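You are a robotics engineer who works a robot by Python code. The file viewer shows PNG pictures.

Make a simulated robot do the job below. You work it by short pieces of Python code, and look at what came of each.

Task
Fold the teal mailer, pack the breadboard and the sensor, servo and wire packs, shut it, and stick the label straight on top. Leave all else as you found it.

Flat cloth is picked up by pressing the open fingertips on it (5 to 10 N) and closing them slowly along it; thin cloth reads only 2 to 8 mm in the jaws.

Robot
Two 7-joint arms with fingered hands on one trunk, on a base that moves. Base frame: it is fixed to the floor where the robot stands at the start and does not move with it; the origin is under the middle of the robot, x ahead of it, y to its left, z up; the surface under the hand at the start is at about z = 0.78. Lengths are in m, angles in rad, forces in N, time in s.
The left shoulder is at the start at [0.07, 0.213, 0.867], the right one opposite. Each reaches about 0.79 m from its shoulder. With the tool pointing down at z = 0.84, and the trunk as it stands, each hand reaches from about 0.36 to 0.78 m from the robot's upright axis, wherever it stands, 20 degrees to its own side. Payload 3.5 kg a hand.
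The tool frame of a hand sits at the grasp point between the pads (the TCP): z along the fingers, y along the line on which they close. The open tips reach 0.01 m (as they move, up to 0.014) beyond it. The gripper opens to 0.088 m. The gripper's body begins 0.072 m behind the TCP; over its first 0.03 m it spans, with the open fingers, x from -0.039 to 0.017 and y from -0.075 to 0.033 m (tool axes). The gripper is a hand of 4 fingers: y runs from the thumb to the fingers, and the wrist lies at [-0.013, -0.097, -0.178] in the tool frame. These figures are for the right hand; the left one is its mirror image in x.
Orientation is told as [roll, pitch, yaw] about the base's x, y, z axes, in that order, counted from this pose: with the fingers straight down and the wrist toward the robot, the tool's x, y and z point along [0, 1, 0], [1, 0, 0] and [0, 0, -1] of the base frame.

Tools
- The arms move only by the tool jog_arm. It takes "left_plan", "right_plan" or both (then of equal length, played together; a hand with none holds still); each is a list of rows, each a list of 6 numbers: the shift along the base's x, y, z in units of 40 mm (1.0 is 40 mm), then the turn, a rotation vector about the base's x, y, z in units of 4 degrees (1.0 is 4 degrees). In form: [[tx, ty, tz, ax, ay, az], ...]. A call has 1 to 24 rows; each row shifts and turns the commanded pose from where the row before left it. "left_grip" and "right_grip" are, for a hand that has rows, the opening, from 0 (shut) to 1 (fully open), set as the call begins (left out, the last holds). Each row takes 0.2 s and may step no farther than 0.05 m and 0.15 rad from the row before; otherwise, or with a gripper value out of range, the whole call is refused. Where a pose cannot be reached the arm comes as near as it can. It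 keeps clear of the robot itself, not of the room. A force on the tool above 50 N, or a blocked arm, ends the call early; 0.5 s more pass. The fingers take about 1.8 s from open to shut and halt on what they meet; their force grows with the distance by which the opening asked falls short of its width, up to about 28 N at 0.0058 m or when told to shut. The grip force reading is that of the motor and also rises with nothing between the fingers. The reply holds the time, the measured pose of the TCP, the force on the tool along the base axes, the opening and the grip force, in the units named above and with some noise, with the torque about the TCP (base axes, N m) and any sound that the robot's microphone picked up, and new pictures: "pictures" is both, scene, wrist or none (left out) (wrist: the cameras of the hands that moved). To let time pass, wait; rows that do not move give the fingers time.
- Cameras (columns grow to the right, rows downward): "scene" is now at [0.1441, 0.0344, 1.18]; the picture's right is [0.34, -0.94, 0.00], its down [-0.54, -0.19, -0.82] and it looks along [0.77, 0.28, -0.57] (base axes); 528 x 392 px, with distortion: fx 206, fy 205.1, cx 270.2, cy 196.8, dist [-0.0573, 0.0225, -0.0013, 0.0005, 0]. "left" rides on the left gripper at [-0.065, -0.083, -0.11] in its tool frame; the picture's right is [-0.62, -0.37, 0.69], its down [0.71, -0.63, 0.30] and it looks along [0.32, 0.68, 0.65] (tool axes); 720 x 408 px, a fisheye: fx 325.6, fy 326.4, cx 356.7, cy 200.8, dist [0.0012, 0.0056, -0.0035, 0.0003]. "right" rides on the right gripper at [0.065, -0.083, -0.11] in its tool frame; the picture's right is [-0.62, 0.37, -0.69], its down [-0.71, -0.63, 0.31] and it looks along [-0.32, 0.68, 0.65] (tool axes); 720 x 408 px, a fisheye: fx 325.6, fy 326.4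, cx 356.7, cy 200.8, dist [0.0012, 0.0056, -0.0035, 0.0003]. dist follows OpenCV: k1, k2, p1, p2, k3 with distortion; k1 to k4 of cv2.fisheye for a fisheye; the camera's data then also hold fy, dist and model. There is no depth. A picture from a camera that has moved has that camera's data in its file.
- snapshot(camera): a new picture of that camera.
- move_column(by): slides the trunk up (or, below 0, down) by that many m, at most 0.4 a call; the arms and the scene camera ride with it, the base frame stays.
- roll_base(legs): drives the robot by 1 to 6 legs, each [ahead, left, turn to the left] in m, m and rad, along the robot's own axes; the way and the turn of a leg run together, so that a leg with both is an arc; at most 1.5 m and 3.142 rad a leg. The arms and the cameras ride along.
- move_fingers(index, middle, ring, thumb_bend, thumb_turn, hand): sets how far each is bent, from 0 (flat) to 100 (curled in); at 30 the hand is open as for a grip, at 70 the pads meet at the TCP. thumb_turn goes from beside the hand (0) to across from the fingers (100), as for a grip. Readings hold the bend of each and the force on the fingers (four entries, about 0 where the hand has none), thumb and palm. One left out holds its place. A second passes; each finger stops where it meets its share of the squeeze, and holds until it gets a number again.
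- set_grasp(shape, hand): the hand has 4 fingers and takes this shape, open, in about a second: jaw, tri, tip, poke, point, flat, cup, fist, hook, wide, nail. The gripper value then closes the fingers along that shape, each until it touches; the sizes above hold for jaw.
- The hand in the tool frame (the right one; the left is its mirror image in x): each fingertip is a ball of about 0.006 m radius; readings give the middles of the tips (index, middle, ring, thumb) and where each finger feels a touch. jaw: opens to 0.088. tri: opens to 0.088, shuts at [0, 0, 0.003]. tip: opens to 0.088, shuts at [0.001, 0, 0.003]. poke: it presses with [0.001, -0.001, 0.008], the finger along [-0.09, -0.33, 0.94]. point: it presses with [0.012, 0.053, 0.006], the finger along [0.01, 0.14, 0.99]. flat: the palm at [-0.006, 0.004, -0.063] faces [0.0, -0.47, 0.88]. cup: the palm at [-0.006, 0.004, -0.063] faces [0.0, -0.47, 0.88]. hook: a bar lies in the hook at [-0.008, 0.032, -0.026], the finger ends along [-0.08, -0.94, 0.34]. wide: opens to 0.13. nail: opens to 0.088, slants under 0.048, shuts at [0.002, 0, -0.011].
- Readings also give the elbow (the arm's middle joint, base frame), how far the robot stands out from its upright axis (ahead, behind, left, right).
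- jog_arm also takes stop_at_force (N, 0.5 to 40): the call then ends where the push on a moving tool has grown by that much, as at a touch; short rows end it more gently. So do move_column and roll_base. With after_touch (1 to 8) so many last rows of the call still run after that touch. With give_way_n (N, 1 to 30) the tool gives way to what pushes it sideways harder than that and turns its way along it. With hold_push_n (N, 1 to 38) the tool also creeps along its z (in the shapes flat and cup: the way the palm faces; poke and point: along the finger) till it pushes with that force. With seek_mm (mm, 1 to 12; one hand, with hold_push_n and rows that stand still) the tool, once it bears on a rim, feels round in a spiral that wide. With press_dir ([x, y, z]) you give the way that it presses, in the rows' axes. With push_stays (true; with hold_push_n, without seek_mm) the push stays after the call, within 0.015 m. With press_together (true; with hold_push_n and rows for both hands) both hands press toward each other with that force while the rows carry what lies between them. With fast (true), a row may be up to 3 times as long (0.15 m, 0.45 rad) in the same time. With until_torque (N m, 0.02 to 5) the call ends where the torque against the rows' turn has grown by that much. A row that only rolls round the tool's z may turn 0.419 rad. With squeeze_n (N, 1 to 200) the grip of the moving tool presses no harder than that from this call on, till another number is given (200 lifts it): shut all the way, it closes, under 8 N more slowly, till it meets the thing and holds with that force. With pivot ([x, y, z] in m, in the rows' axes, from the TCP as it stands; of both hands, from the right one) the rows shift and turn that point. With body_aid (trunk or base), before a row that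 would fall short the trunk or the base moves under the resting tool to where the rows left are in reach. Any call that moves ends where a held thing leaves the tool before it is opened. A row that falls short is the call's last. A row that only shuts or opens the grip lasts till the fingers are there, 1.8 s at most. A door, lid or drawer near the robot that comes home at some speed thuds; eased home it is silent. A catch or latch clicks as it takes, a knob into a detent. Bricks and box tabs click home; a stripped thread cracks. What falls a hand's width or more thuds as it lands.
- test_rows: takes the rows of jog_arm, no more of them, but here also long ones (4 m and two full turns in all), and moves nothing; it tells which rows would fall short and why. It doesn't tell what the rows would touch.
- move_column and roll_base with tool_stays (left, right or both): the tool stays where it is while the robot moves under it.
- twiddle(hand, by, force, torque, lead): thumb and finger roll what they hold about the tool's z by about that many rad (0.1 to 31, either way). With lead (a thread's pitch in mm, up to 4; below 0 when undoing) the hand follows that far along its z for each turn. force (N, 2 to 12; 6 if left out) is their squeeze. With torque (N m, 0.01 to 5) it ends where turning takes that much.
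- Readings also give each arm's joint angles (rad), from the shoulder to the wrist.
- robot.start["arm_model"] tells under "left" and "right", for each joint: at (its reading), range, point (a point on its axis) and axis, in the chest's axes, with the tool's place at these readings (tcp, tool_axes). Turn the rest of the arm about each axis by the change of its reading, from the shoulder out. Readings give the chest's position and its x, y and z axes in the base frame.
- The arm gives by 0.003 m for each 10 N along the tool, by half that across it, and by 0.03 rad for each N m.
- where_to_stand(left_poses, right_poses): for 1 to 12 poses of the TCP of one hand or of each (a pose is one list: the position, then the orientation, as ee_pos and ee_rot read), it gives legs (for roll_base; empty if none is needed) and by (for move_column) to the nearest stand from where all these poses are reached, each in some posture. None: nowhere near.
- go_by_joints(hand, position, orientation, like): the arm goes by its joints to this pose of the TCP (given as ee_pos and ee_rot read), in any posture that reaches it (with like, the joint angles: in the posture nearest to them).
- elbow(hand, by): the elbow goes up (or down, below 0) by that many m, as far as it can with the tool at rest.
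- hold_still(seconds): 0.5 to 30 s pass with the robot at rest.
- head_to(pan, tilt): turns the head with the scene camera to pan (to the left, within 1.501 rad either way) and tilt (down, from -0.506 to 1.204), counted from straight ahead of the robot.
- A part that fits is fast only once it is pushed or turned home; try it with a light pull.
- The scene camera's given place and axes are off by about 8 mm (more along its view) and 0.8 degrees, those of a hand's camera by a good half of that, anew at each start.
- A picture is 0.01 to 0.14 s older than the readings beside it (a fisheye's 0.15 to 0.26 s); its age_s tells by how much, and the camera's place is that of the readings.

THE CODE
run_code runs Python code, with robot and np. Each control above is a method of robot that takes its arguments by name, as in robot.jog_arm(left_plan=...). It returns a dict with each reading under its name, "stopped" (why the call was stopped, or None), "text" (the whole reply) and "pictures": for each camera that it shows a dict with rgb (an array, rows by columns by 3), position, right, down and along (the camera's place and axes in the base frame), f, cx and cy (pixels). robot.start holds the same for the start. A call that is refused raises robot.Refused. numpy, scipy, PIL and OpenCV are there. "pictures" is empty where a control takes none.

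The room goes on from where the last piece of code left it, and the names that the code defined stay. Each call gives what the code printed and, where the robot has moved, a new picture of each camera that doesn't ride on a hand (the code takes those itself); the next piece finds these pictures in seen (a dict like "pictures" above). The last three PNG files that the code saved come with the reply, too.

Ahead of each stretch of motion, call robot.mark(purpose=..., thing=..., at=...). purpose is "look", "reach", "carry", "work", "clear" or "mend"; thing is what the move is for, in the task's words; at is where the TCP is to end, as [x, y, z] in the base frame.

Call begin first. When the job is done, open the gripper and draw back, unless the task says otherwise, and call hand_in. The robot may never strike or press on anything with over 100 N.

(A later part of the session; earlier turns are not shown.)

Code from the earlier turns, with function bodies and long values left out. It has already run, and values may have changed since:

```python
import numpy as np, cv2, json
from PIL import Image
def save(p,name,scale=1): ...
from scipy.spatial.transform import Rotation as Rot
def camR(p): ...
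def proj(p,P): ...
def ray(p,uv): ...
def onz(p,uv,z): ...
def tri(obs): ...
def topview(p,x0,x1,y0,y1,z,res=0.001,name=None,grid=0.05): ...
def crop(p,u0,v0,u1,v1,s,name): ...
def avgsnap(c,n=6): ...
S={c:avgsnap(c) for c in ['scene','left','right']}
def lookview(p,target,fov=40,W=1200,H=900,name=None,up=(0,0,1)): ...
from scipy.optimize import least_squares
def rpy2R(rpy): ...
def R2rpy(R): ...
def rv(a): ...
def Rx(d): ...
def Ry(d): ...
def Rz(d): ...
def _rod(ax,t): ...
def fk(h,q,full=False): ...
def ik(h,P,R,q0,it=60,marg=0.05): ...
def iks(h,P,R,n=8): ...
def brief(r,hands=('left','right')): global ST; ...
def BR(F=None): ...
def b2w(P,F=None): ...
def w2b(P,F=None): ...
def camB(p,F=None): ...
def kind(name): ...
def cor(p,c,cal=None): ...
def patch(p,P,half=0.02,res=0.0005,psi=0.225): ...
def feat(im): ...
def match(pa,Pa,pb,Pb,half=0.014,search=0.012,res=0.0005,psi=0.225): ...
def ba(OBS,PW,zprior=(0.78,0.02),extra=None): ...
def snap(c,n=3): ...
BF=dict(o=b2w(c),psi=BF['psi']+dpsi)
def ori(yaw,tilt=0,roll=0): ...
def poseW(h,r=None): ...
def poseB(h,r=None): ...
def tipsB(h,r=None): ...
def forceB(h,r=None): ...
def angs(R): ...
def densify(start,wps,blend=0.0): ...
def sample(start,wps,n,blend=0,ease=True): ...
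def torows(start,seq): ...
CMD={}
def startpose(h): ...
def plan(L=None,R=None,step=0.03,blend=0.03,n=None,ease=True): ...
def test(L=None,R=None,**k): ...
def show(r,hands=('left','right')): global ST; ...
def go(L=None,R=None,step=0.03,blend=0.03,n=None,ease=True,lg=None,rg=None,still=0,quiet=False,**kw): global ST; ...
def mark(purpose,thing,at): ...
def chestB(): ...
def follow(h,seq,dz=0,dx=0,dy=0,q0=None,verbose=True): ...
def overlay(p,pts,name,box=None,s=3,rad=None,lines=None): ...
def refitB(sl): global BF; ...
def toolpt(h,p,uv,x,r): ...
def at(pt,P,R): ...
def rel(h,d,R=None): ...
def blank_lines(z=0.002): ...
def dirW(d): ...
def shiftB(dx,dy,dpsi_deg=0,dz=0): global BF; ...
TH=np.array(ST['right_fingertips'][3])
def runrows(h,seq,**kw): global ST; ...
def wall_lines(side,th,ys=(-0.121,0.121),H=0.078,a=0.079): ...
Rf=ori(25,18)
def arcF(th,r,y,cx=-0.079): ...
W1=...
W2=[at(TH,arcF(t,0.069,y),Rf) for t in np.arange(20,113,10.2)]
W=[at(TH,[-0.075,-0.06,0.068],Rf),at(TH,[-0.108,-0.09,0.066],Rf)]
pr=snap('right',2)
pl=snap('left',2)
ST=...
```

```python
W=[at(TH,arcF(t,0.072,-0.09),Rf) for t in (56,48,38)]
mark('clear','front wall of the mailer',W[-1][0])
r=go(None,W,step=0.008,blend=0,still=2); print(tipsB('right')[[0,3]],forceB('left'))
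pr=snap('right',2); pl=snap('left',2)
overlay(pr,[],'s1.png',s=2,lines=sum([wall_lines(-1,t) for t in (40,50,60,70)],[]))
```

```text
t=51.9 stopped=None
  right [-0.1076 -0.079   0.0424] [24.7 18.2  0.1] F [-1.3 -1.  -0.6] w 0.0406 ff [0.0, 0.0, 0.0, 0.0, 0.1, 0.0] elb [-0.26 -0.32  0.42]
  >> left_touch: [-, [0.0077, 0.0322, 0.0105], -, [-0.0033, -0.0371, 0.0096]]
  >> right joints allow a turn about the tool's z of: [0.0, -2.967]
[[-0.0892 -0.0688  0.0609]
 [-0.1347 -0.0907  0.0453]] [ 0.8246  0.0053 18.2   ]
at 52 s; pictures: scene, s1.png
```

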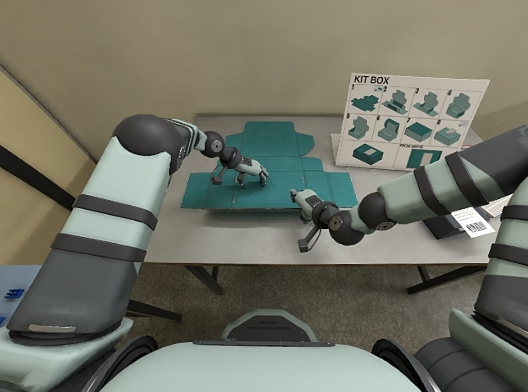

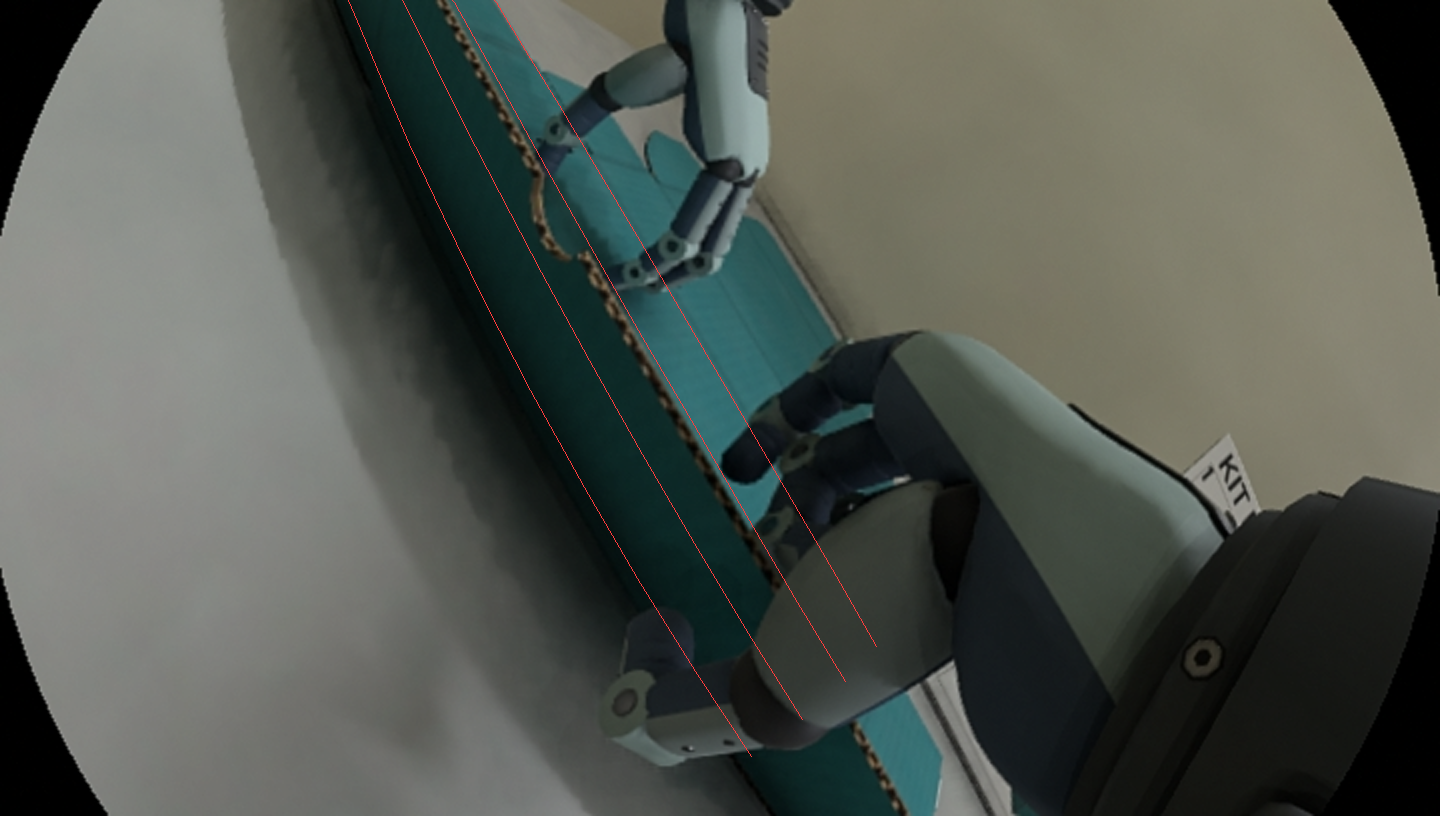

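```python
from matplotlib.path import Path as MPath
```

```text
Traceback (most recent call last):
  File "code29", line 2, in <module>
    from matplotlib.path import Path as MPath
ModuleNotFoundError: No module named 'matplotlib'
at 52 s; pictures: none, as the robot has not moved
```

```python
A_,B_,H_=0.079,0.123,0.078
PAN={}   # name: (parent, hinge point, hinge axis, polygon)
PAN['base']=(None,None,None,[(-A_,-B_),(A_,-B_),(A_,B_),(-A_,B_)])
PAN['front']=('base',(-A_,0),(0,1),[(-A_,-.121),(-.157,-.121),(-.157,.121),(-A_,.121)])
PAN['back']=('base',(A_,0),(0,-1),[(A_,-.121),(.157,-.121),(.157,.121),(A_,.121)])
PAN['lid']=('back',(.157,0),(0,-1),[(.157,-.113),(.310,-.113),(.310,.113),(.157,.113)])
PAN['tuck']=('lid',(.310,0),(0,-1),[(.310,-.107),(.368,-.107),(.381,-.094),(.381,.094),(.368,.107),(.310,.107)])
for s,n in ((1,'L'),(-1,'R')):
    ear=[(.082,.121),(.082,.194),(.139,.194),(.151,.172),(.155,.121)]
    PAN['fear'+n]=('front',(0,s*.121),(s,0),[(-x,s*y) for x,y in ear])
    PAN['bear'+n]=('back',(0,s*.121),(s,0),[(x,s*y) for x,y in ear])
    PAN['wing'+n]=('lid',(0,s*.113),(s,0),[(x,s*y) for x,y in [(.160,.113),(.166,.133),(.18,.15),(.2,.166),(.226,.181),(.281,.181),(.304,.113)]])
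    PAN['out'+n]=('base',(0,s*B_),(s,0),[(-.080,s*B_),(-.080,s*.202),(.080,s*.202),(.080,s*B_)])
    PAN['br'+n]=('out'+n,(0,s*.202),(s,0),[(-.077,s*.202),(-.077,s*.209),(.077,s*.209),(.077,s*.202)])
    PAN['in'+n]=('br'+n,(0,s*.209),(s,0),[(-.076,s*.209),(-.073,s*.284),(-.054,s*.284),(-.053,s*.287),(-.03,s*.287),(-.029,s*.284),(.029,s*.284),(.03,s*.287),(.053,s*.287),(.054,s*.284),(.073,s*.284),(.076,s*.209)])
ANG={k:0.0 for k in PAN}; ANG['front']=59
def panT(name,ang):
    par,hp,ax,_=PAN[name]
    if par is None: return np.eye(3),np.zeros(3)
    Rp,tp=panT(par,ang); Ri=_rod(np.array([ax[0],ax[1],0.]),np.radians(ang.get(name,ANG[name]))); h=np.array([hp[0],hp[1],0.])
    return Rp@Ri,Rp@(h-Ri@h)+tp
def ppt(name,x,y,z=0,**ang): R,t=panT(name,ang); return R@np.array([x,y,z])+t
def model_lines(names=None,**ang):
    L=[]
    for n in (names or PAN):
        R,t=panT(n,ang); V=b2w(np.c_[PAN[n][3],np.zeros(len(PAN[n][3]))]@R.T+t)
        L+=list(zip(V,np.roll(V,-1,0)))
    return L
def polydist(name,Q,ang):
    R,t=panT(name,ang); q=(Q-t)@R; V=np.array(PAN[name][3]); W=np.roll(V,-1,0); E=W-V
    d=q[:,None,:2]-V[None]; u=np.clip((d*E).sum(-1)/(E*E).sum(-1),0,1); de=np.linalg.norm(d-u[...,None]*E,axis=-1).min(1)
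    x,y=q[:,0:1],q[:,1:2]
    cr=((V[:,1]>y)!=(W[:,1]>y))&(x<(E[:,0])*(y-V[:,1])/(E[:,1]+1e-12)+V[:,0])
    de[cr.sum(1)%2==1]=0
    return np.hypot(de,q[:,2]+0.0008)-0.0008
def cap(a,b,r0,r1=None,n=4): r1=r1 or r0; return [np.r_[np.array(a)*(1-u)+np.array(b)*u,r0*(1-u)+r1*u] for u in np.linspace(0,1,n)]
def chain(base,tip,lens,sign,kk):
    # planar finger in the tool's y-z plane, evenly curled, from base to tip
    base=np.array(base); tip=np.array(tip); d=np.linalg.norm((tip-base)[1:]); best=None
    for c in np.linspace(0,1.9,77):
        a=np.cumsum(np.r_[0,sign*c*np.array(kk)]); p=np.cumsum(np.c_[np.sin(a),np.cos(a)]*np.array(lens)[:,None],0); e=abs(np.linalg.norm(p[-1])-d)
        if best is None or e<best[0]: best=(e,p)
    p=best[1]; rot=np.arctan2(*(tip-base)[1:])-np.arctan2(*p[-1]); c,s=np.cos(rot),np.sin(rot)
    p=np.c_[p[:,0]*c+p[:,1]*s,-p[:,0]*s+p[:,1]*c]*d/np.linalg.norm(p[-1])
    return [base]+[np.r_[base[0]+(tip[0]-base[0])*(i+1)/len(p),base[1:]+q] for i,q in enumerate(p)]
def handmodel(h,tips):
    T=np.array(tips,float).copy(); m=1 if h=='right' else -1; T[:,0]*=m; S_={}
    for i,(n,b) in enumerate([('idx',(0.008,0.036,-0.067)),('mid',(-0.011,0.038,-0.066)),('ring',(-0.029,0.035,-0.067))]):
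        J=chain(b,T[i],[0.036,0.021,0.015],-1,[1,0.8]); S_[n]=sum([cap(a,c,0.007,n=4) for a,c in zip(J[:-2],J[1:-1])],[]); S_[n+'tip']=cap(J[-2],J[-1],0.0065,0.0062,3)
    J=chain((0.002,-0.026,-0.082),T[3],[0.036,0.031,0.021],1,[0.25,1]); S_['thumb']=cap(J[0],J[1],0.013,0.011)+cap(J[1],J[2],0.009,0.008); S_['thumbtip']=cap(J[2],J[3],0.0075,0.007,3)
    S_['palm']=sum([cap((x,-0.045,-0.112),(x,0.028,-0.071),0.014,0.012,7) for x in (-0.027,-0.011,0.005)],[])
    S_['wrist']=cap((-0.0126,-0.062,-0.131),(-0.0126,-0.097,-0.178),0.038,0.042)
    S_['cam']=cap((0.069,-0.091,-0.118),(0.015,-0.068,-0.128),0.022,0.01)
    return {k:np.array(v)*[m,1,1,1] for k,v in S_.items()}
def clear(hm,P,R,ang={},skip=(),pans=None,table=True):
    out=[]
    for k,s in hm.items():
        if k in skip: continue
        Q=P+s[:,:3]@R.T
        for n in (pans or PAN):
            out.append((float((polydist(n,Q,ang)-s[:,3]).min()),k,n))
        if table: out.append((float((Q[:,2]+0.0015-s[:,3]).min()),k,'table'))
    out.sort(); return [(round(d*1000,1),k,n) for d,k,n in out]
def handW(hm,P,R): s=np.concatenate(list(hm.values())); return P+s[:,:3]@R.T,s[:,3]
def hh(hmL,pL,hmR,pR):
    a,ra=handW(hmL,*pL); b,rb=handW(hmR,*pR); return round(1000*float((np.linalg.norm(a[:,None]-b[None],axis=-1)-ra[:,None]-rb[None]).min()),1)
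def drawhands(p,name,box=None,s=2,lines=None):
    H,W=p['rgb'].shape[:2]; box=box or (0,0,W,H); overlay(p,[],name,box,s,lines=lines); im=np.array(Image.open(name))
    for h in ('left','right'):
        Q,rr=handW(handmodel(h,ST[h+'_fingertips']),*poseW(h))
        for q,r_ in zip(Q,rr):
            uv=proj(p,q); d=np.linalg.norm(q-p['position'])
            if uv[0]>-1000 and d>0.085: cv2.circle(im,(int((uv[0]-box[0]+.5)*s),int((uv[1]-box[1]+.5)*s)),int(r_/d*p['f']*s),(255,255,0),1)
    Image.fromarray(im).save(name)
drawhands(pr,'s1.png'); ps=snap('scene'); drawhands(ps,'s2.png',(170,110,370,270),7,model_lines())
def frame(z,y):
    z=np.array(z,float); z/=np.linalg.norm(z); y=np.array(y,float); y=y-z*(y@z); y/=np.linalg.norm(y); return np.c_[np.cross(y,z),y,z]
PT=np.array([0.012,0.052,0.0])
def fing(yaw,slant,spin):
    # index pointing along yaw, slant below level; spin 0: nail down, 90: nail away from the robot, 180: nail up (right hand)
    return Rz(yaw)@Ry(slant)@Rx(-spin)@Ry(-8)@frame([1,0,0],[0,0,-1])
print(fing(90,20,0)@[0.01,0.14,0.99],fing(90,20,0)[:,1],fing(90,20,90)[:,1])
c,Rc=chestB(); Rc=Rot.from_matrix(Rc).as_matrix()
for yaw,P in [(45,[0.2,-0.17,0.006]),(60,[0.215,-0.18,0.006]),(80,[0.24,-0.19,0.006])]:
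  for drag in (0.1,0.14):
    Pp,R=at(PT,P,fing(yaw,20,0)); o=iks('right',Rc.T@(Pp-c-[drag,0,0]),Rc.T@R,8); print(yaw,drag,[(round(a,2),b.round(2)) for a,b in o[:2]])
print(ST['right_joint angles'])
```

```text
[ 0.01    0.9393 -0.3428] [-0.     -0.2079 -0.9781] [ 0.9903  0.1308 -0.0476]
45 0.1 [(np.float64(1.05), array([ 1.86,  0.65,  0.88,  1.43,  0.36, -0.24,  1.75])), (np.float64(1.02), array([ 1.91,  0.61,  0.77,  1.44,  0.27, -0.26,  1.81]))]
45 0.14 [(np.float64(0.89), array([ 1.77,  0.82,  1.13,  1.63,  0.55, -0.09,  1.65])), (np.float64(0.88), array([ 1.82,  0.8 ,  1.05,  1.63,  0.5 , -0.11,  1.68]))]
60 0.1 [(np.float64(0.99), array([ 1.79,  0.59,  0.89,  1.13,  0.35, -0.61,  1.47])), (np.float64(0.99), array([ 1.8 ,  0.59,  0.88,  1.14,  0.33, -0.62,  1.49]))]
60 0.14 [(np.float64(0.96), array([ 2.01,  0.58,  0.49,  1.41, -0.02, -0.51,  1.73])), (np.float64(0.93), array([ 2.04,  0.53,  0.38,  1.41, -0.14, -0.51,  1.81]))]
80 0.1 []
80 0.14 [(np.float64(0.83), array([ 1.77,  0.47,  0.59,  0.86, -0.06, -1.06,  1.49])), (np.float64(0.82), array([ 1.77,  0.46,  0.53,  0.85, -0.19, -1.06,  1.59]))]
[2.232, 0.452, 0.473, 2.386, 0.056, 0.869, -0.74]
at 52 s; pictures: s1.png, s2.png
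```

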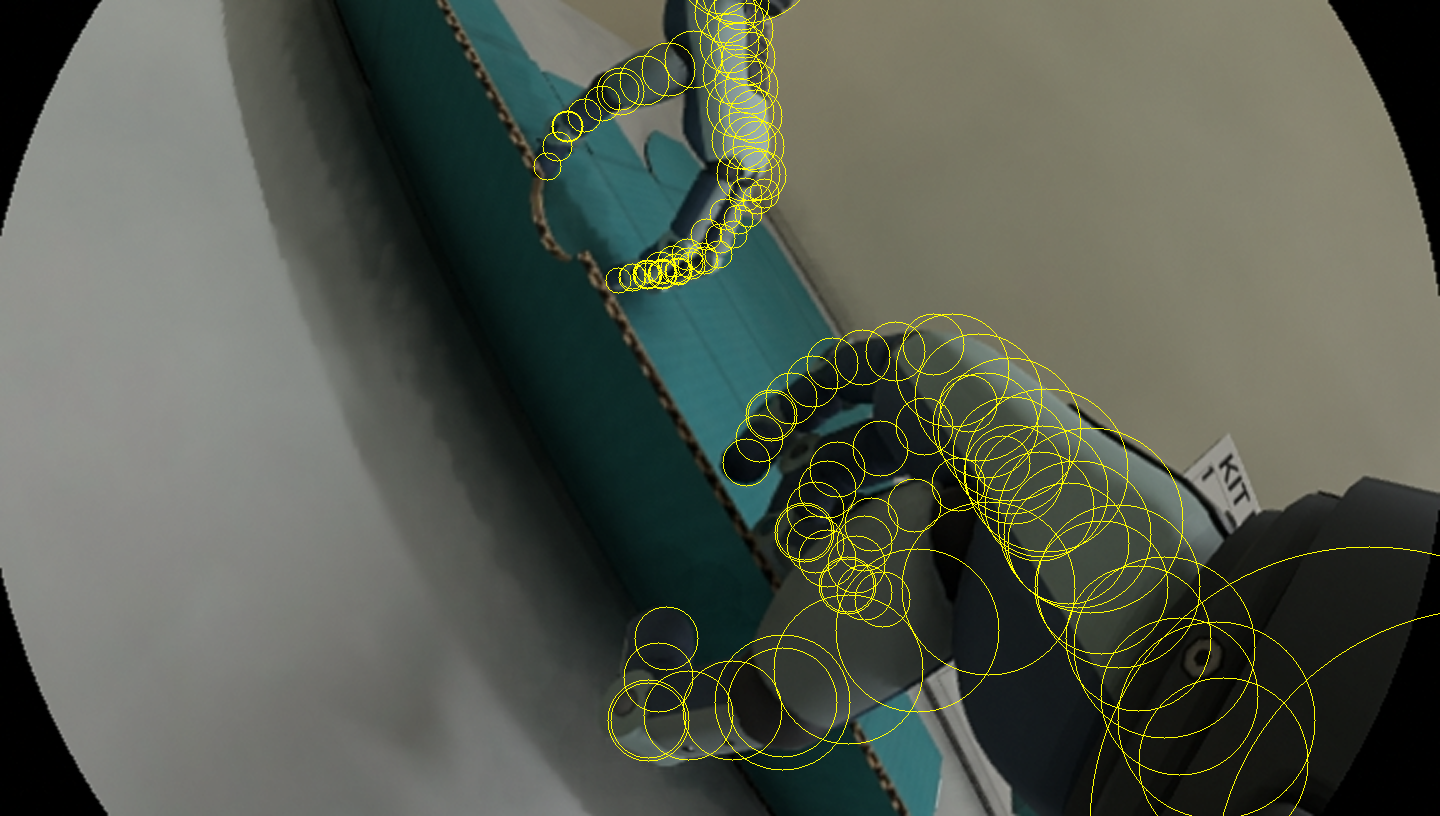

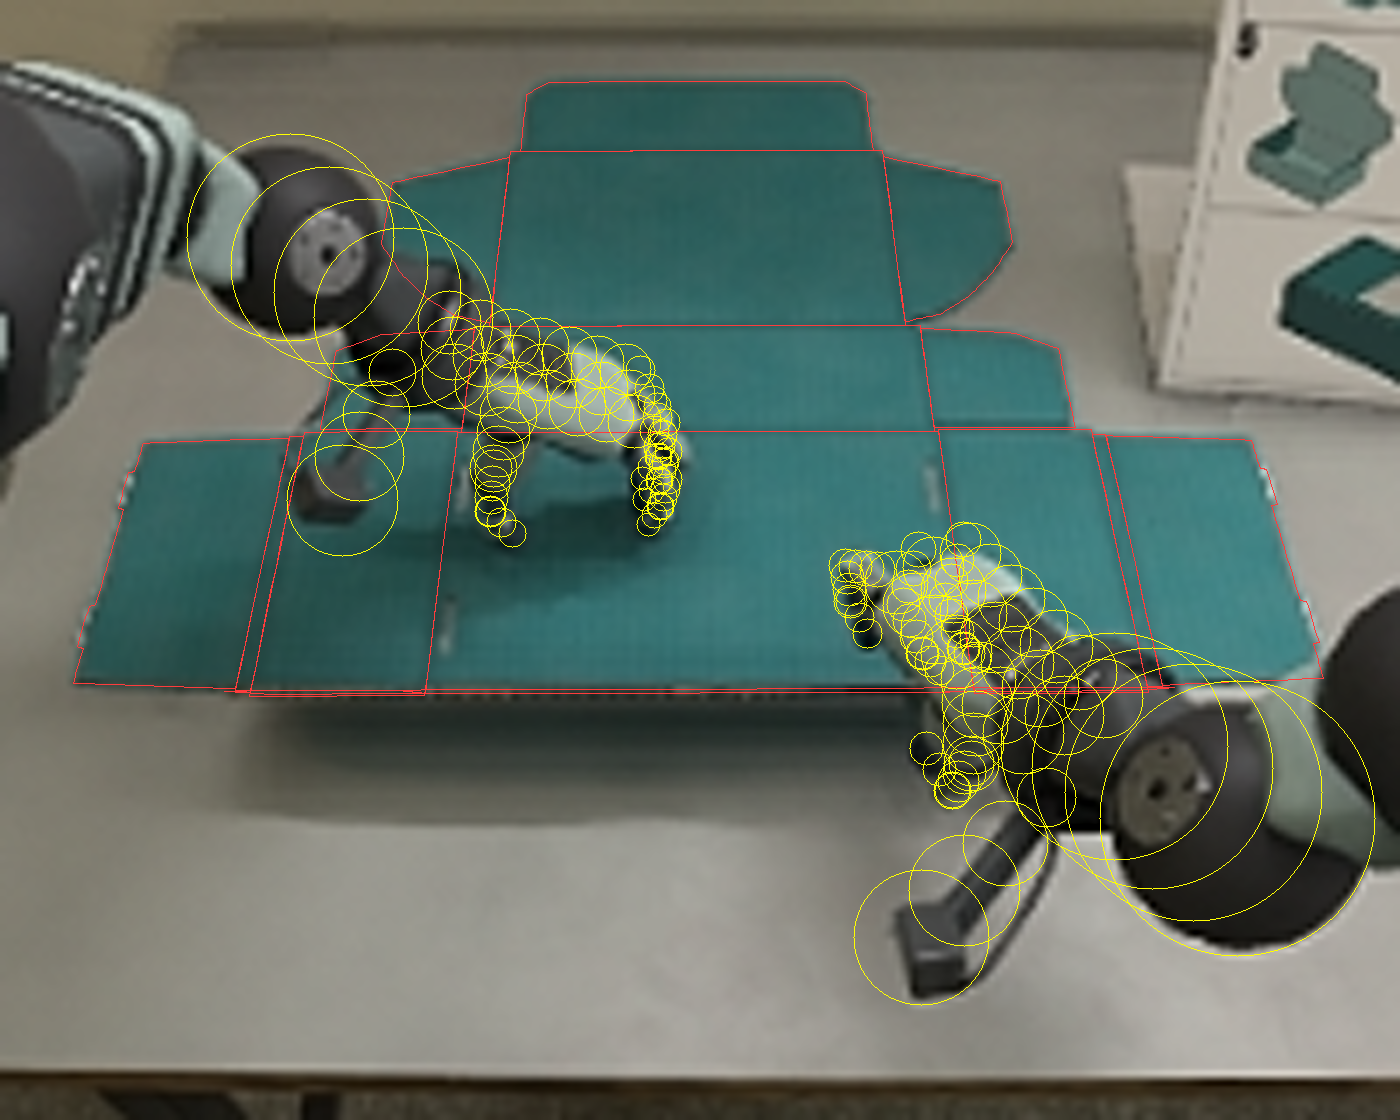

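```python
pa=cor(S['scene3'],'scene'); pb=cor(S['left3'],'left'); pc=cor(S['right1'],'right'); pd=cor(S['scene_d'],'scene')
TL,e=tri([(pa,np.array([1056,219])/3),(pb,np.array([160,228])/2),(pd,np.array([431,155])/3)]); print(w2b(TL),e)
BL,e=tri([(pa,np.array([1007,496])/3),(pb,np.array([563,220])/2),(pd,np.array([492,408])/3),(pc,np.array([250,60])/2)]); print(w2b(BL),e)
BRr,e=tri([(pd,np.array([792,384])/3),(pc,np.array([555,340])/2)]); print(w2b(BRr),e)
TR,e=tri([(pa,np.array([1475,238])/3),(pc,np.array([790,125])/2)]); print(w2b(TR),e)
BOARD=np.array([BL,TL,TR,BRr])
def board_clear(Q,rr):
    B=w2b(BOARD); u,v=np.meshgrid(np.linspace(0,1,43),np.linspace(0,1,30)); G=(B[0]+u[...,None]*(B[3]-B[0])+v[...,None]*(B[1]-B[0])).reshape(-1,3)
    return round(1000*float((np.linalg.norm(Q[:,None]-G[None],axis=-1).min(1)-rr).min()))
def qpose(h,q):
    c,Rc=chestB(); Rc=Rot.from_matrix(Rc).as_matrix(); p,R=fk(h,q); return Rc@p+c,Rc@R
def qsolve(h,P,R,q0):
    c,Rc=chestB(); Rc=Rot.from_matrix(Rc).as_matrix(); return ik(h,Rc.T@(P-c),Rc.T@R,q0)
hmR=handmodel('right',ST['right_fingertips']); hmL=handmodel('left',ST['left_fingertips'])
P,R=poseB('right'); up=(P+[0,-0.015,0.075],R)
q0,_=qsolve('right',*up,ST['right_joint angles'])
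pre=at(PT,[0.205-0.13,-0.205,0.07],fing(60,20,0))
q1,e=qsolve('right',*pre,[2.0,0.58,0.49,1.41,0,-0.5,1.7]); print(q0,q1,e)
Wj=[qpose('right',q0+(q1-q0)*u) for u in np.linspace(0,1,7)[1:-1]]
for P,R in [up]+Wj+[pre]: print(P,clear(hmR,P,R)[0],hh(hmL,poseB('left'),hmR,(P,R)),board_clear(*handW(hmR,P,R)))
test(None,[up]+Wj+[pre],step=0.034)
```

```text
[ 0.2607 -0.2586  0.259 ] [array([-0.2, -0.7]), array([ 0.8, -0.5]), array([0.1, 0.3])]
[ 0.1086 -0.2431  0.0006] [array([-0.3, -0.3]), array([-0.1, -0.5]), array([0.7, 0.3]), array([-0.5, -0.7])]
[ 0.0769 -0.6615 -0.0064] [array([ 0.1, -0.1]), array([-0.2, -0.1])]
[ 0.2117 -0.6699  0.2638] [array([ 0.2, -0.3]), array([-0.4,  0.3])]
[ 2.5529  0.5043  0.4884  2.444   0.2366  0.6243 -0.5409] [ 2.1664  0.6333  0.4763  1.4207  0.0541 -0.6377  1.7315] 0.00013373383900333572
[-0.1076 -0.094   0.1174] (48.1, 'thumbtip', 'front') 132.7 273
[-0.0773 -0.0863  0.114 ] (48.6, 'thumbtip', 'front') 115.9 237
[-0.0447 -0.0869  0.1162] (67.7, 'thumb', 'front') 115.4 197
[-0.011  -0.0978  0.1207] (102.0, 'thumb', 'front') 125.5 159
[ 0.0215 -0.1194  0.1242] (97.0, 'idx', 'outR') 142.1 122
[ 0.0495 -0.1506  0.1246] (82.4, 'idx', 'outR') 175.5 94
[ 0.07   -0.1896  0.1209] (71.7, 'idx', 'inR') 213.6 82
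27 rows: every row is in reach
right fingertips at the last pose, as now bent (base frame): [[0.773, 0.469, 0.883], [0.759, 0.451, 0.917], [0.744, 0.448, 0.921], [0.776, 0.478, 0.935]]
at 52 s; pictures: scene
```

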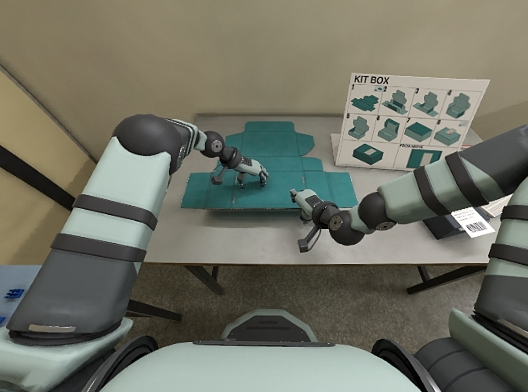

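```python
mark('reach','lid of the mailer',pre[0])
r=go(None,[up]+Wj+[pre],step=0.036,blend=0.03)
r=robot.set_grasp(shape='point',hand='right'); show(r,['right']); print(r['right_fingertips'])
P0,Rl=poseB('left')
mark('carry','teal mailer',P0+[-0.13,0,0])
r=go([(P0+[-0.13,0,0],Rl)],None,n=10,still=1,hold_push_n=12,push_stays=True)
ps=snap('scene'); pr=snap('right'); pl=snap('left')
shiftB(-0.13,0)
overlay(ps,[],'s1.png',(150,130,390,300),6,lines=model_lines()); drawhands(pr,'s2.png',lines=model_lines()); overlay(pl,[],'s3.png',s=2,lines=model_lines())
```

```text
t=58.8 stopped=None
  right [ 0.0719 -0.1887  0.122 ] [-121.1  -77.9   -1.1] F [-0.2 -0.9  0.8] w 0.0406 ff [0.1, 0.0, 0.2, 0.0, 0.1, 0.1] elb [-0.28 -0.39  0.37]
  >> left_touch: [-, [0.0072, 0.0336, 0.0097], -, [-0.0032, -0.038, 0.009]]
  >> right joints allow a turn about the tool's z of: [1.396, -2.967]
t=60.4 stopped=None
  right [ 0.0721 -0.1888  0.1219] [-120.6  -77.9   -0.7] F [ 0.3 -1.  -0.3] w 0.0 ff [0.0, 0.1, 0.1, 0.1, 0.0, 0.0] elb [-0.28 -0.39  0.37]
  >> left_touch: [-, [0.0069, 0.0325, 0.0101], -, [-0.0022, -0.0382, 0.0101]]
[[0.0125, 0.056, -0.0016], [-0.0078, -0.0069, -0.0433], [-0.0213, -0.0078, -0.048], [0.0158, 0.0284, -0.0231]]
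t=63.1 stopped=None
  left [-0.1178  0.0583  0.0097] [-80.5   0.1   0.5] F [ 3.1  1.4 14. ] w 0.0535 ff [0.0, 5.3, 0.1, 0.0, 8.0, 0.0] elb [-0.25  0.12  0.42]
  >> left_touch: [-, [0.0073, 0.0313, 0.0095], -, [-0.0028, -0.0362, 0.0109]]
  >> left joints allow a turn about the tool's z of: [2.094, 0.0]
at 63 s; pictures: scene, s1.png, s2.png, s3.png
```

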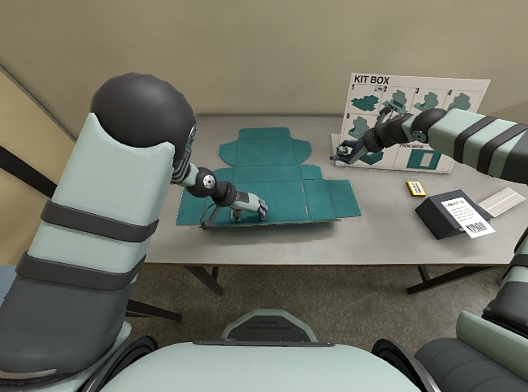

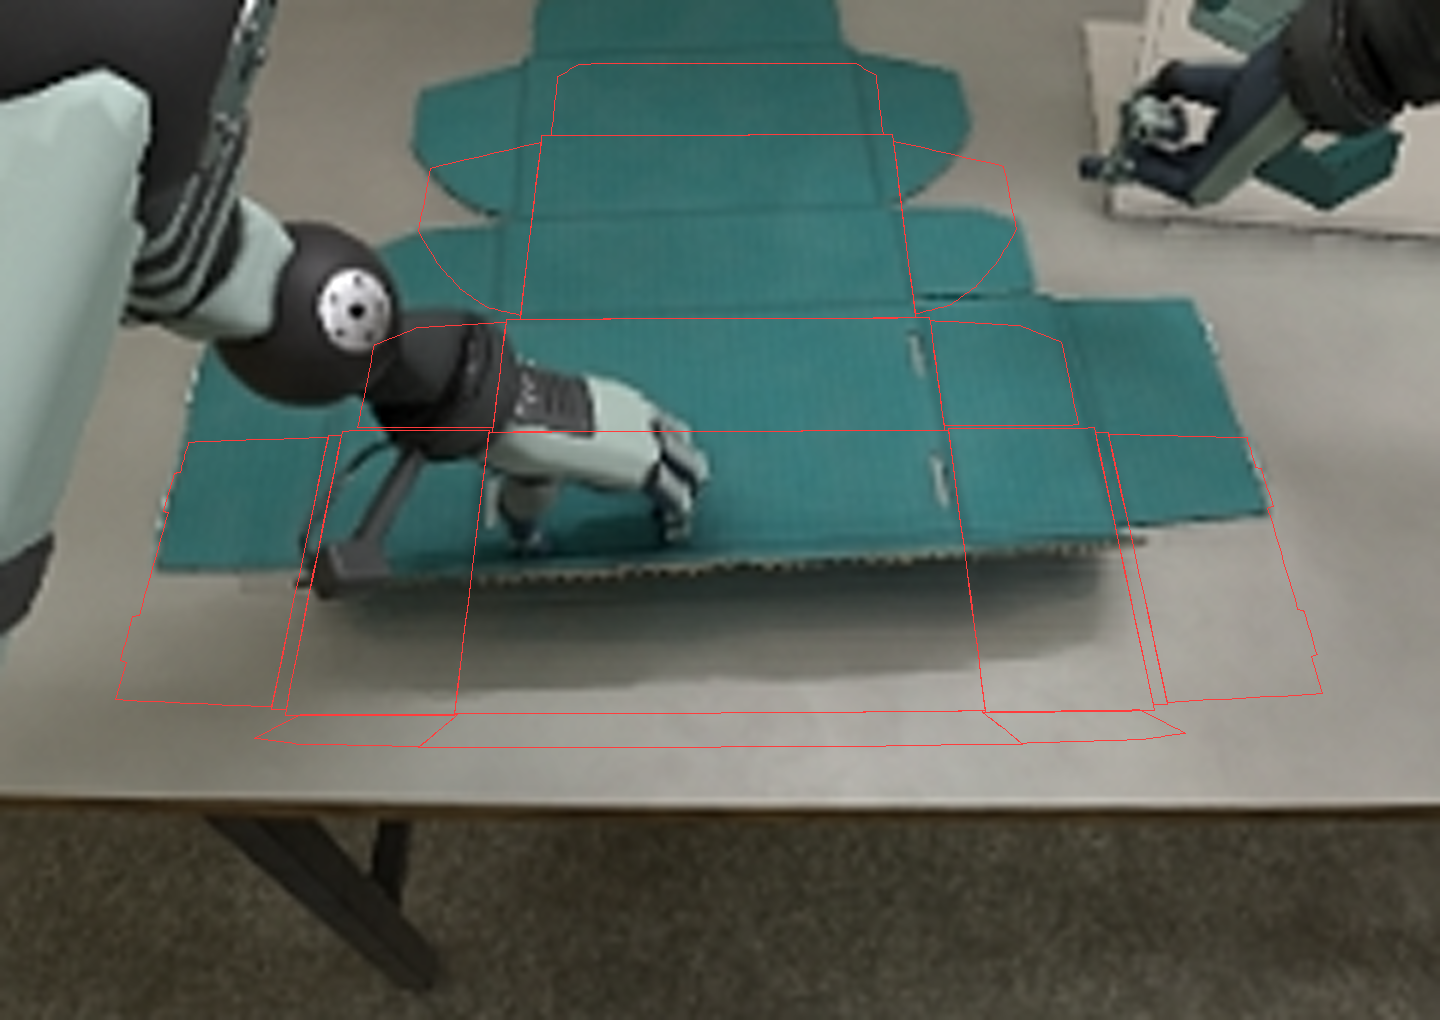

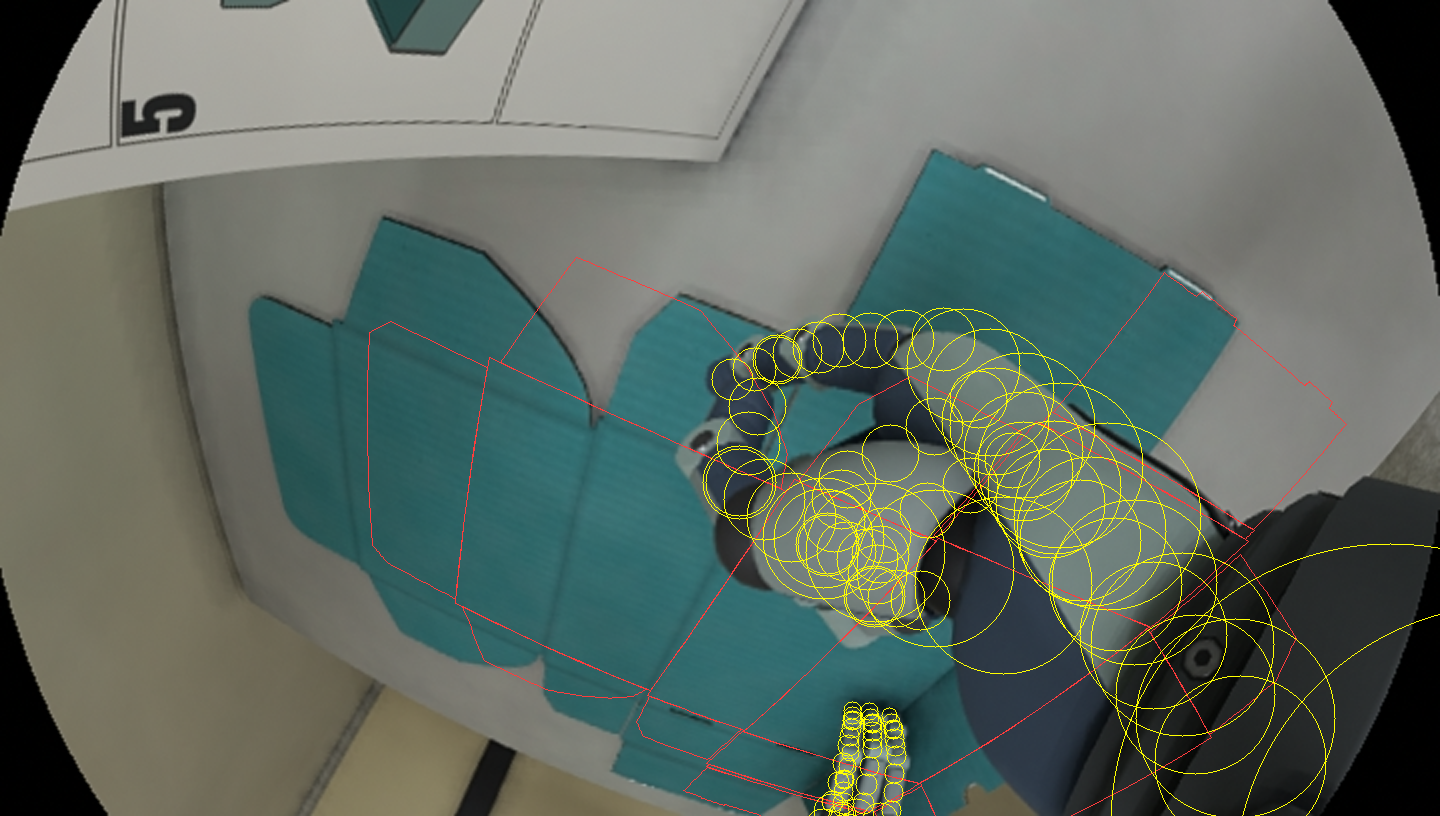

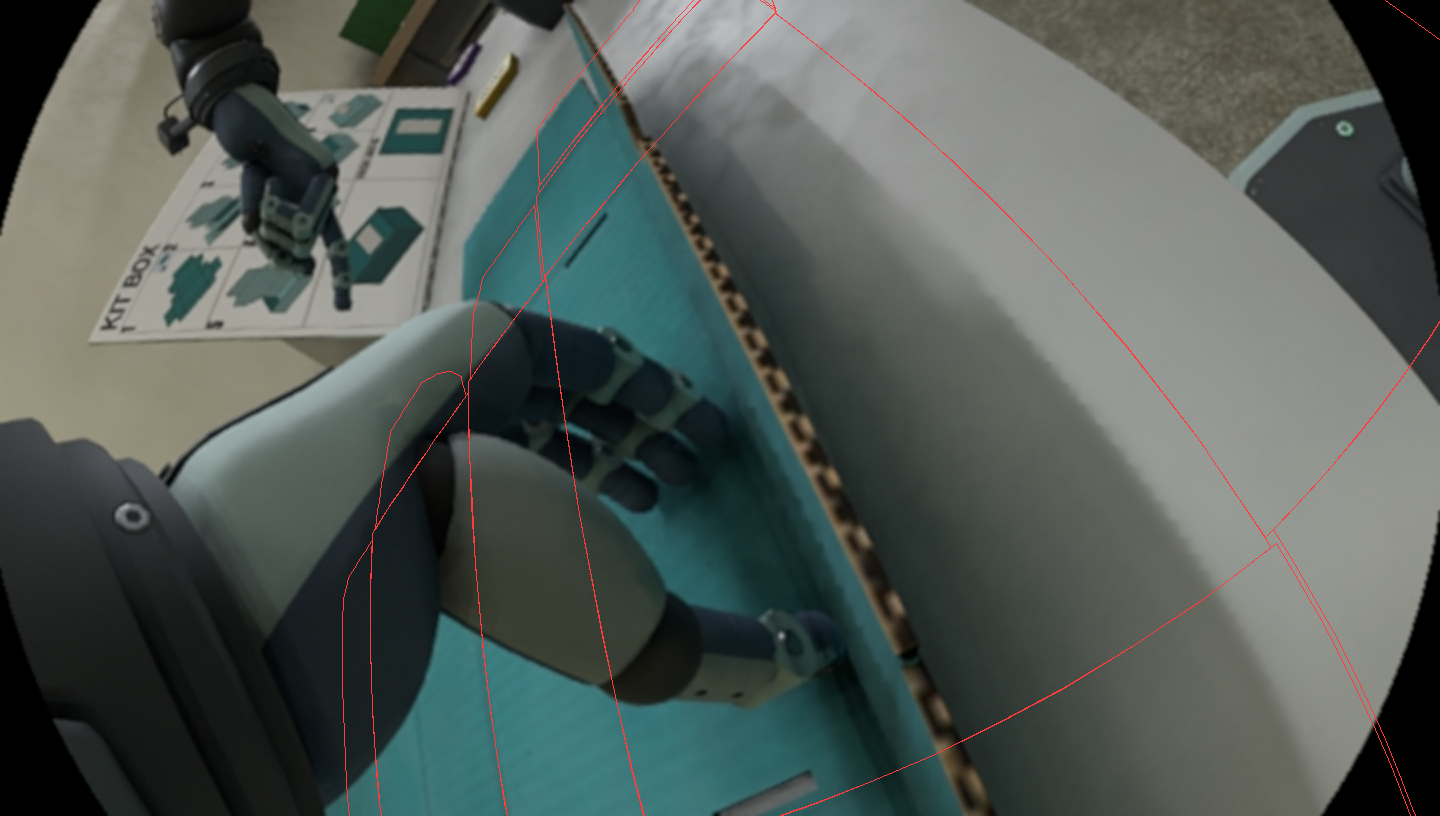

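```python
def fit(obs,free=(),pose=True,dz=False,apply=True):
    # obs: (picture, panel, x, y, (u,v))
    def f(x):
        ang=dict(zip(free,x[4:])); Rm=rv([0,0,x[2]*pose]); res=[]
        for p,n,a,b,uv in obs: res.append(proj(p,b2w(Rm@ppt(n,a,b,**ang)+[x[0]*pose,x[1]*pose,x[3]*dz]))-uv)
        return np.r_[np.concatenate(res),x[:4]*0.01]
    s=least_squares(f,np.r_[0,0,0,0,[ANG[k] for k in free]],x_scale=np.r_[.001,.001,.01,.001,np.ones(len(free))]); x=s.x
    print('shift',x[:2],'turn %.2f'%np.degrees(x[2]),'dz %.4f'%x[3],dict(zip(free,x[4:].round(1))),'res',s.fun[:-4].round(1))
    if apply:
        shiftB(x[0]*pose,x[1]*pose,np.degrees(x[2])*pose,x[3]*dz); ANG.update(dict(zip(free,x[4:])))
def px(u,v,s=2,box=(0,0)): return np.array([u/s-0.5+box[0],v/s-0.5+box[1]])
fit([(pr,'inR',.073,-.284,px(935,151)),(pr,'inR',-.073,-.284,px(1236,323)),(pr,'bearR',.139,-.194,px(682,297)),(pr,'wingR',.281,-.181,px(384,219)),(pr,'wingR',.226,-.181,px(485,255)),(ps,'inL',-.073,.284,px(157,568,6,(150,130)))])
overlay(ps,[],'s1.png',(150,130,390,300),6,lines=model_lines()); overlay(pr,[],'s2.png',s=2,lines=model_lines())
print(tipsB('left'),angs(poseB('left')[1]))
EDGE=onz(ps,[px(10,798,6,(150,130)),px(1430,806,6,(150,130))],BF['o'][2]-0.0015); print('table edge',w2b(EDGE),'chest',w2b(ST['chest position']))
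```

```text
shift [0.0847 0.0022] turn 3.44 dz 0.0000 {} res [-0.3  0.6 -0.1 -0.4 -0.3  0.   0.6 -0.3  0.2 -0.5 -0.1  0.6]
[[-0.0703  0.0285  0.0072]
 [-0.0563  0.0301  0.0072]
 [-0.0441  0.0301  0.01  ]
 [-0.0742  0.0927  0.0072]] [-83.9   0.1   0.5]
table edge [[-0.185   0.3298 -0.0015]
 [-0.2307 -0.3083 -0.0015]] chest [-0.5039  0.0372  0.2749]
at 63 s; pictures: s1.png, s2.png
```

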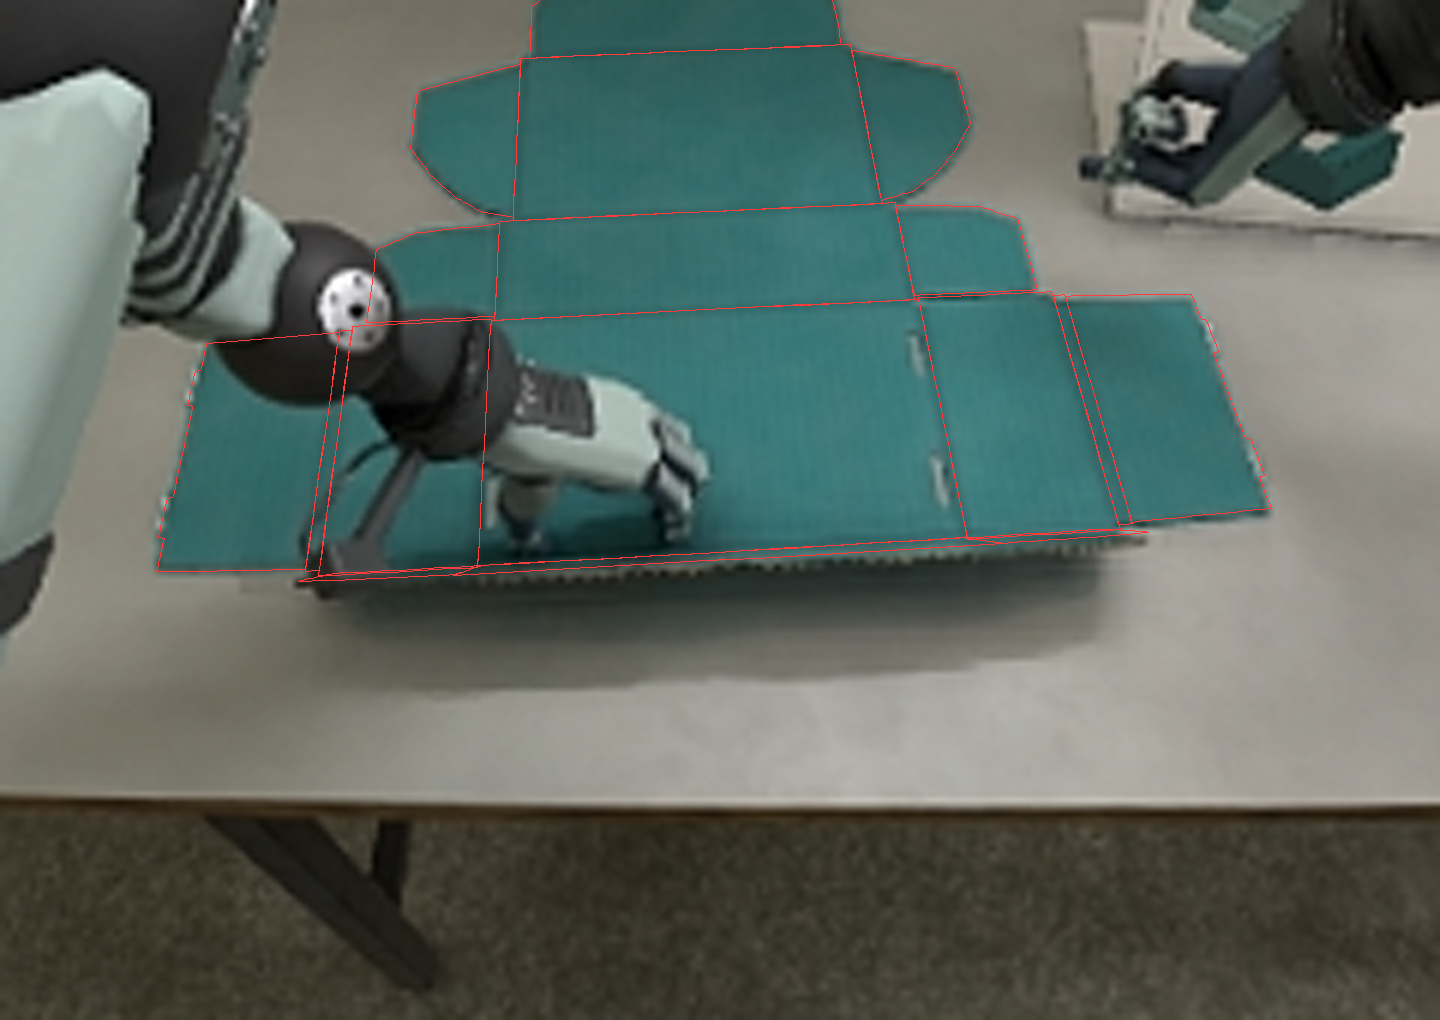

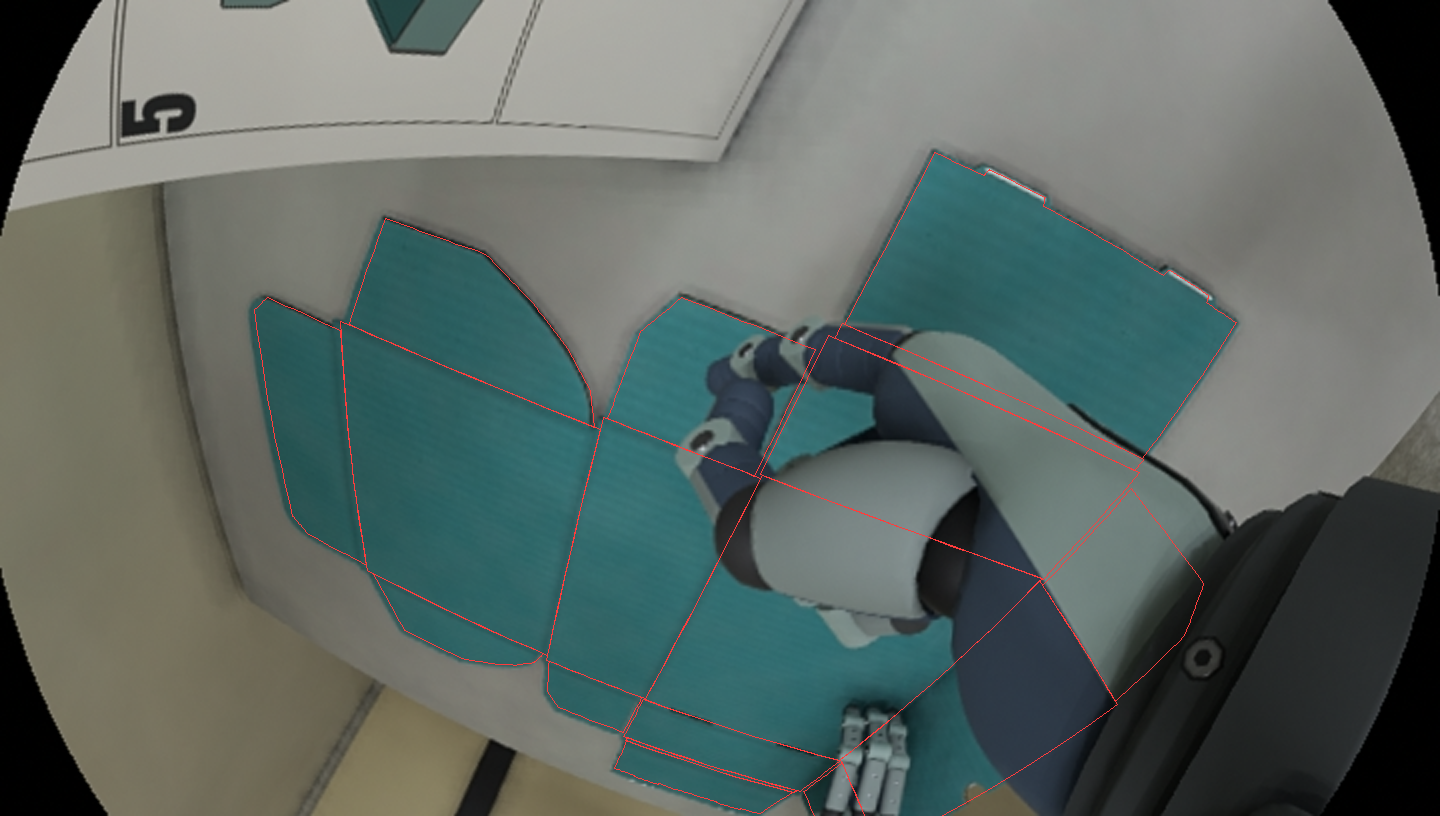

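```python
mark('carry','teal mailer',poseB('left')[0]+[-0.11,0.007,0])
r=robot.move_fingers(thumb_bend=25,thumb_turn=0,hand='right'); ST=r; print(r['right_fingertips'],r['right_bend'])
Lb=poseW('left')[0]
r=robot.roll_base(legs=[[-0.11,0,0]]); CMD.clear(); 
d=np.array(r['left_ee_pos'])-Lb; d[2]=0; BF['o']=BF['o']+d; show(r); print(d,tipsB('left'))
ps=snap('scene'); pr=snap('right')
overlay(ps,[],'s1.png',(150,130,390,300),6,lines=model_lines()); drawhands(pr,'s2.png',lines=model_lines())
```

```text
[[0.0124, 0.0522, 0.0], [-0.008, -0.0061, -0.0476], [-0.0213, -0.0078, -0.0531], [0.0796, -0.0411, -0.0404]] [30.0, 100.0, 100.0, 36.0, 29.0]
t=70.0 stopped=None
  left [-0.0689  0.0603  0.0095] [-84.2   0.6   0.4] F [ 3.9 -0.3 10.9] w 0.0506 ff [1.6, 8.8, 0.0, 0.1, 2.8, 0.0] elb [-0.19  0.14  0.43]
  right [ 0.1064 -0.1962  0.1237] [-124.3  -77.8   -0.9] F [-0.  -0.1 -0.3] w 0.116 ff [0.1, 0.2, 0.0, 0.0, 0.0, 0.1] elb [-0.26 -0.38  0.37]
  >> left_touch: [[-0.0077, 0.0341, 0.0101], [0.0073, 0.0324, 0.0097], -, [-0.0014, -0.0373, 0.0096]]
[-0.1064 -0.0258  0.    ] [[-0.0713  0.0279  0.0072]
 [-0.0557  0.0285  0.0063]
 [-0.0441  0.03    0.0101]
 [-0.0711  0.0932  0.0075]]
at 70 s; pictures: scene, s1.png, s2.png
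```

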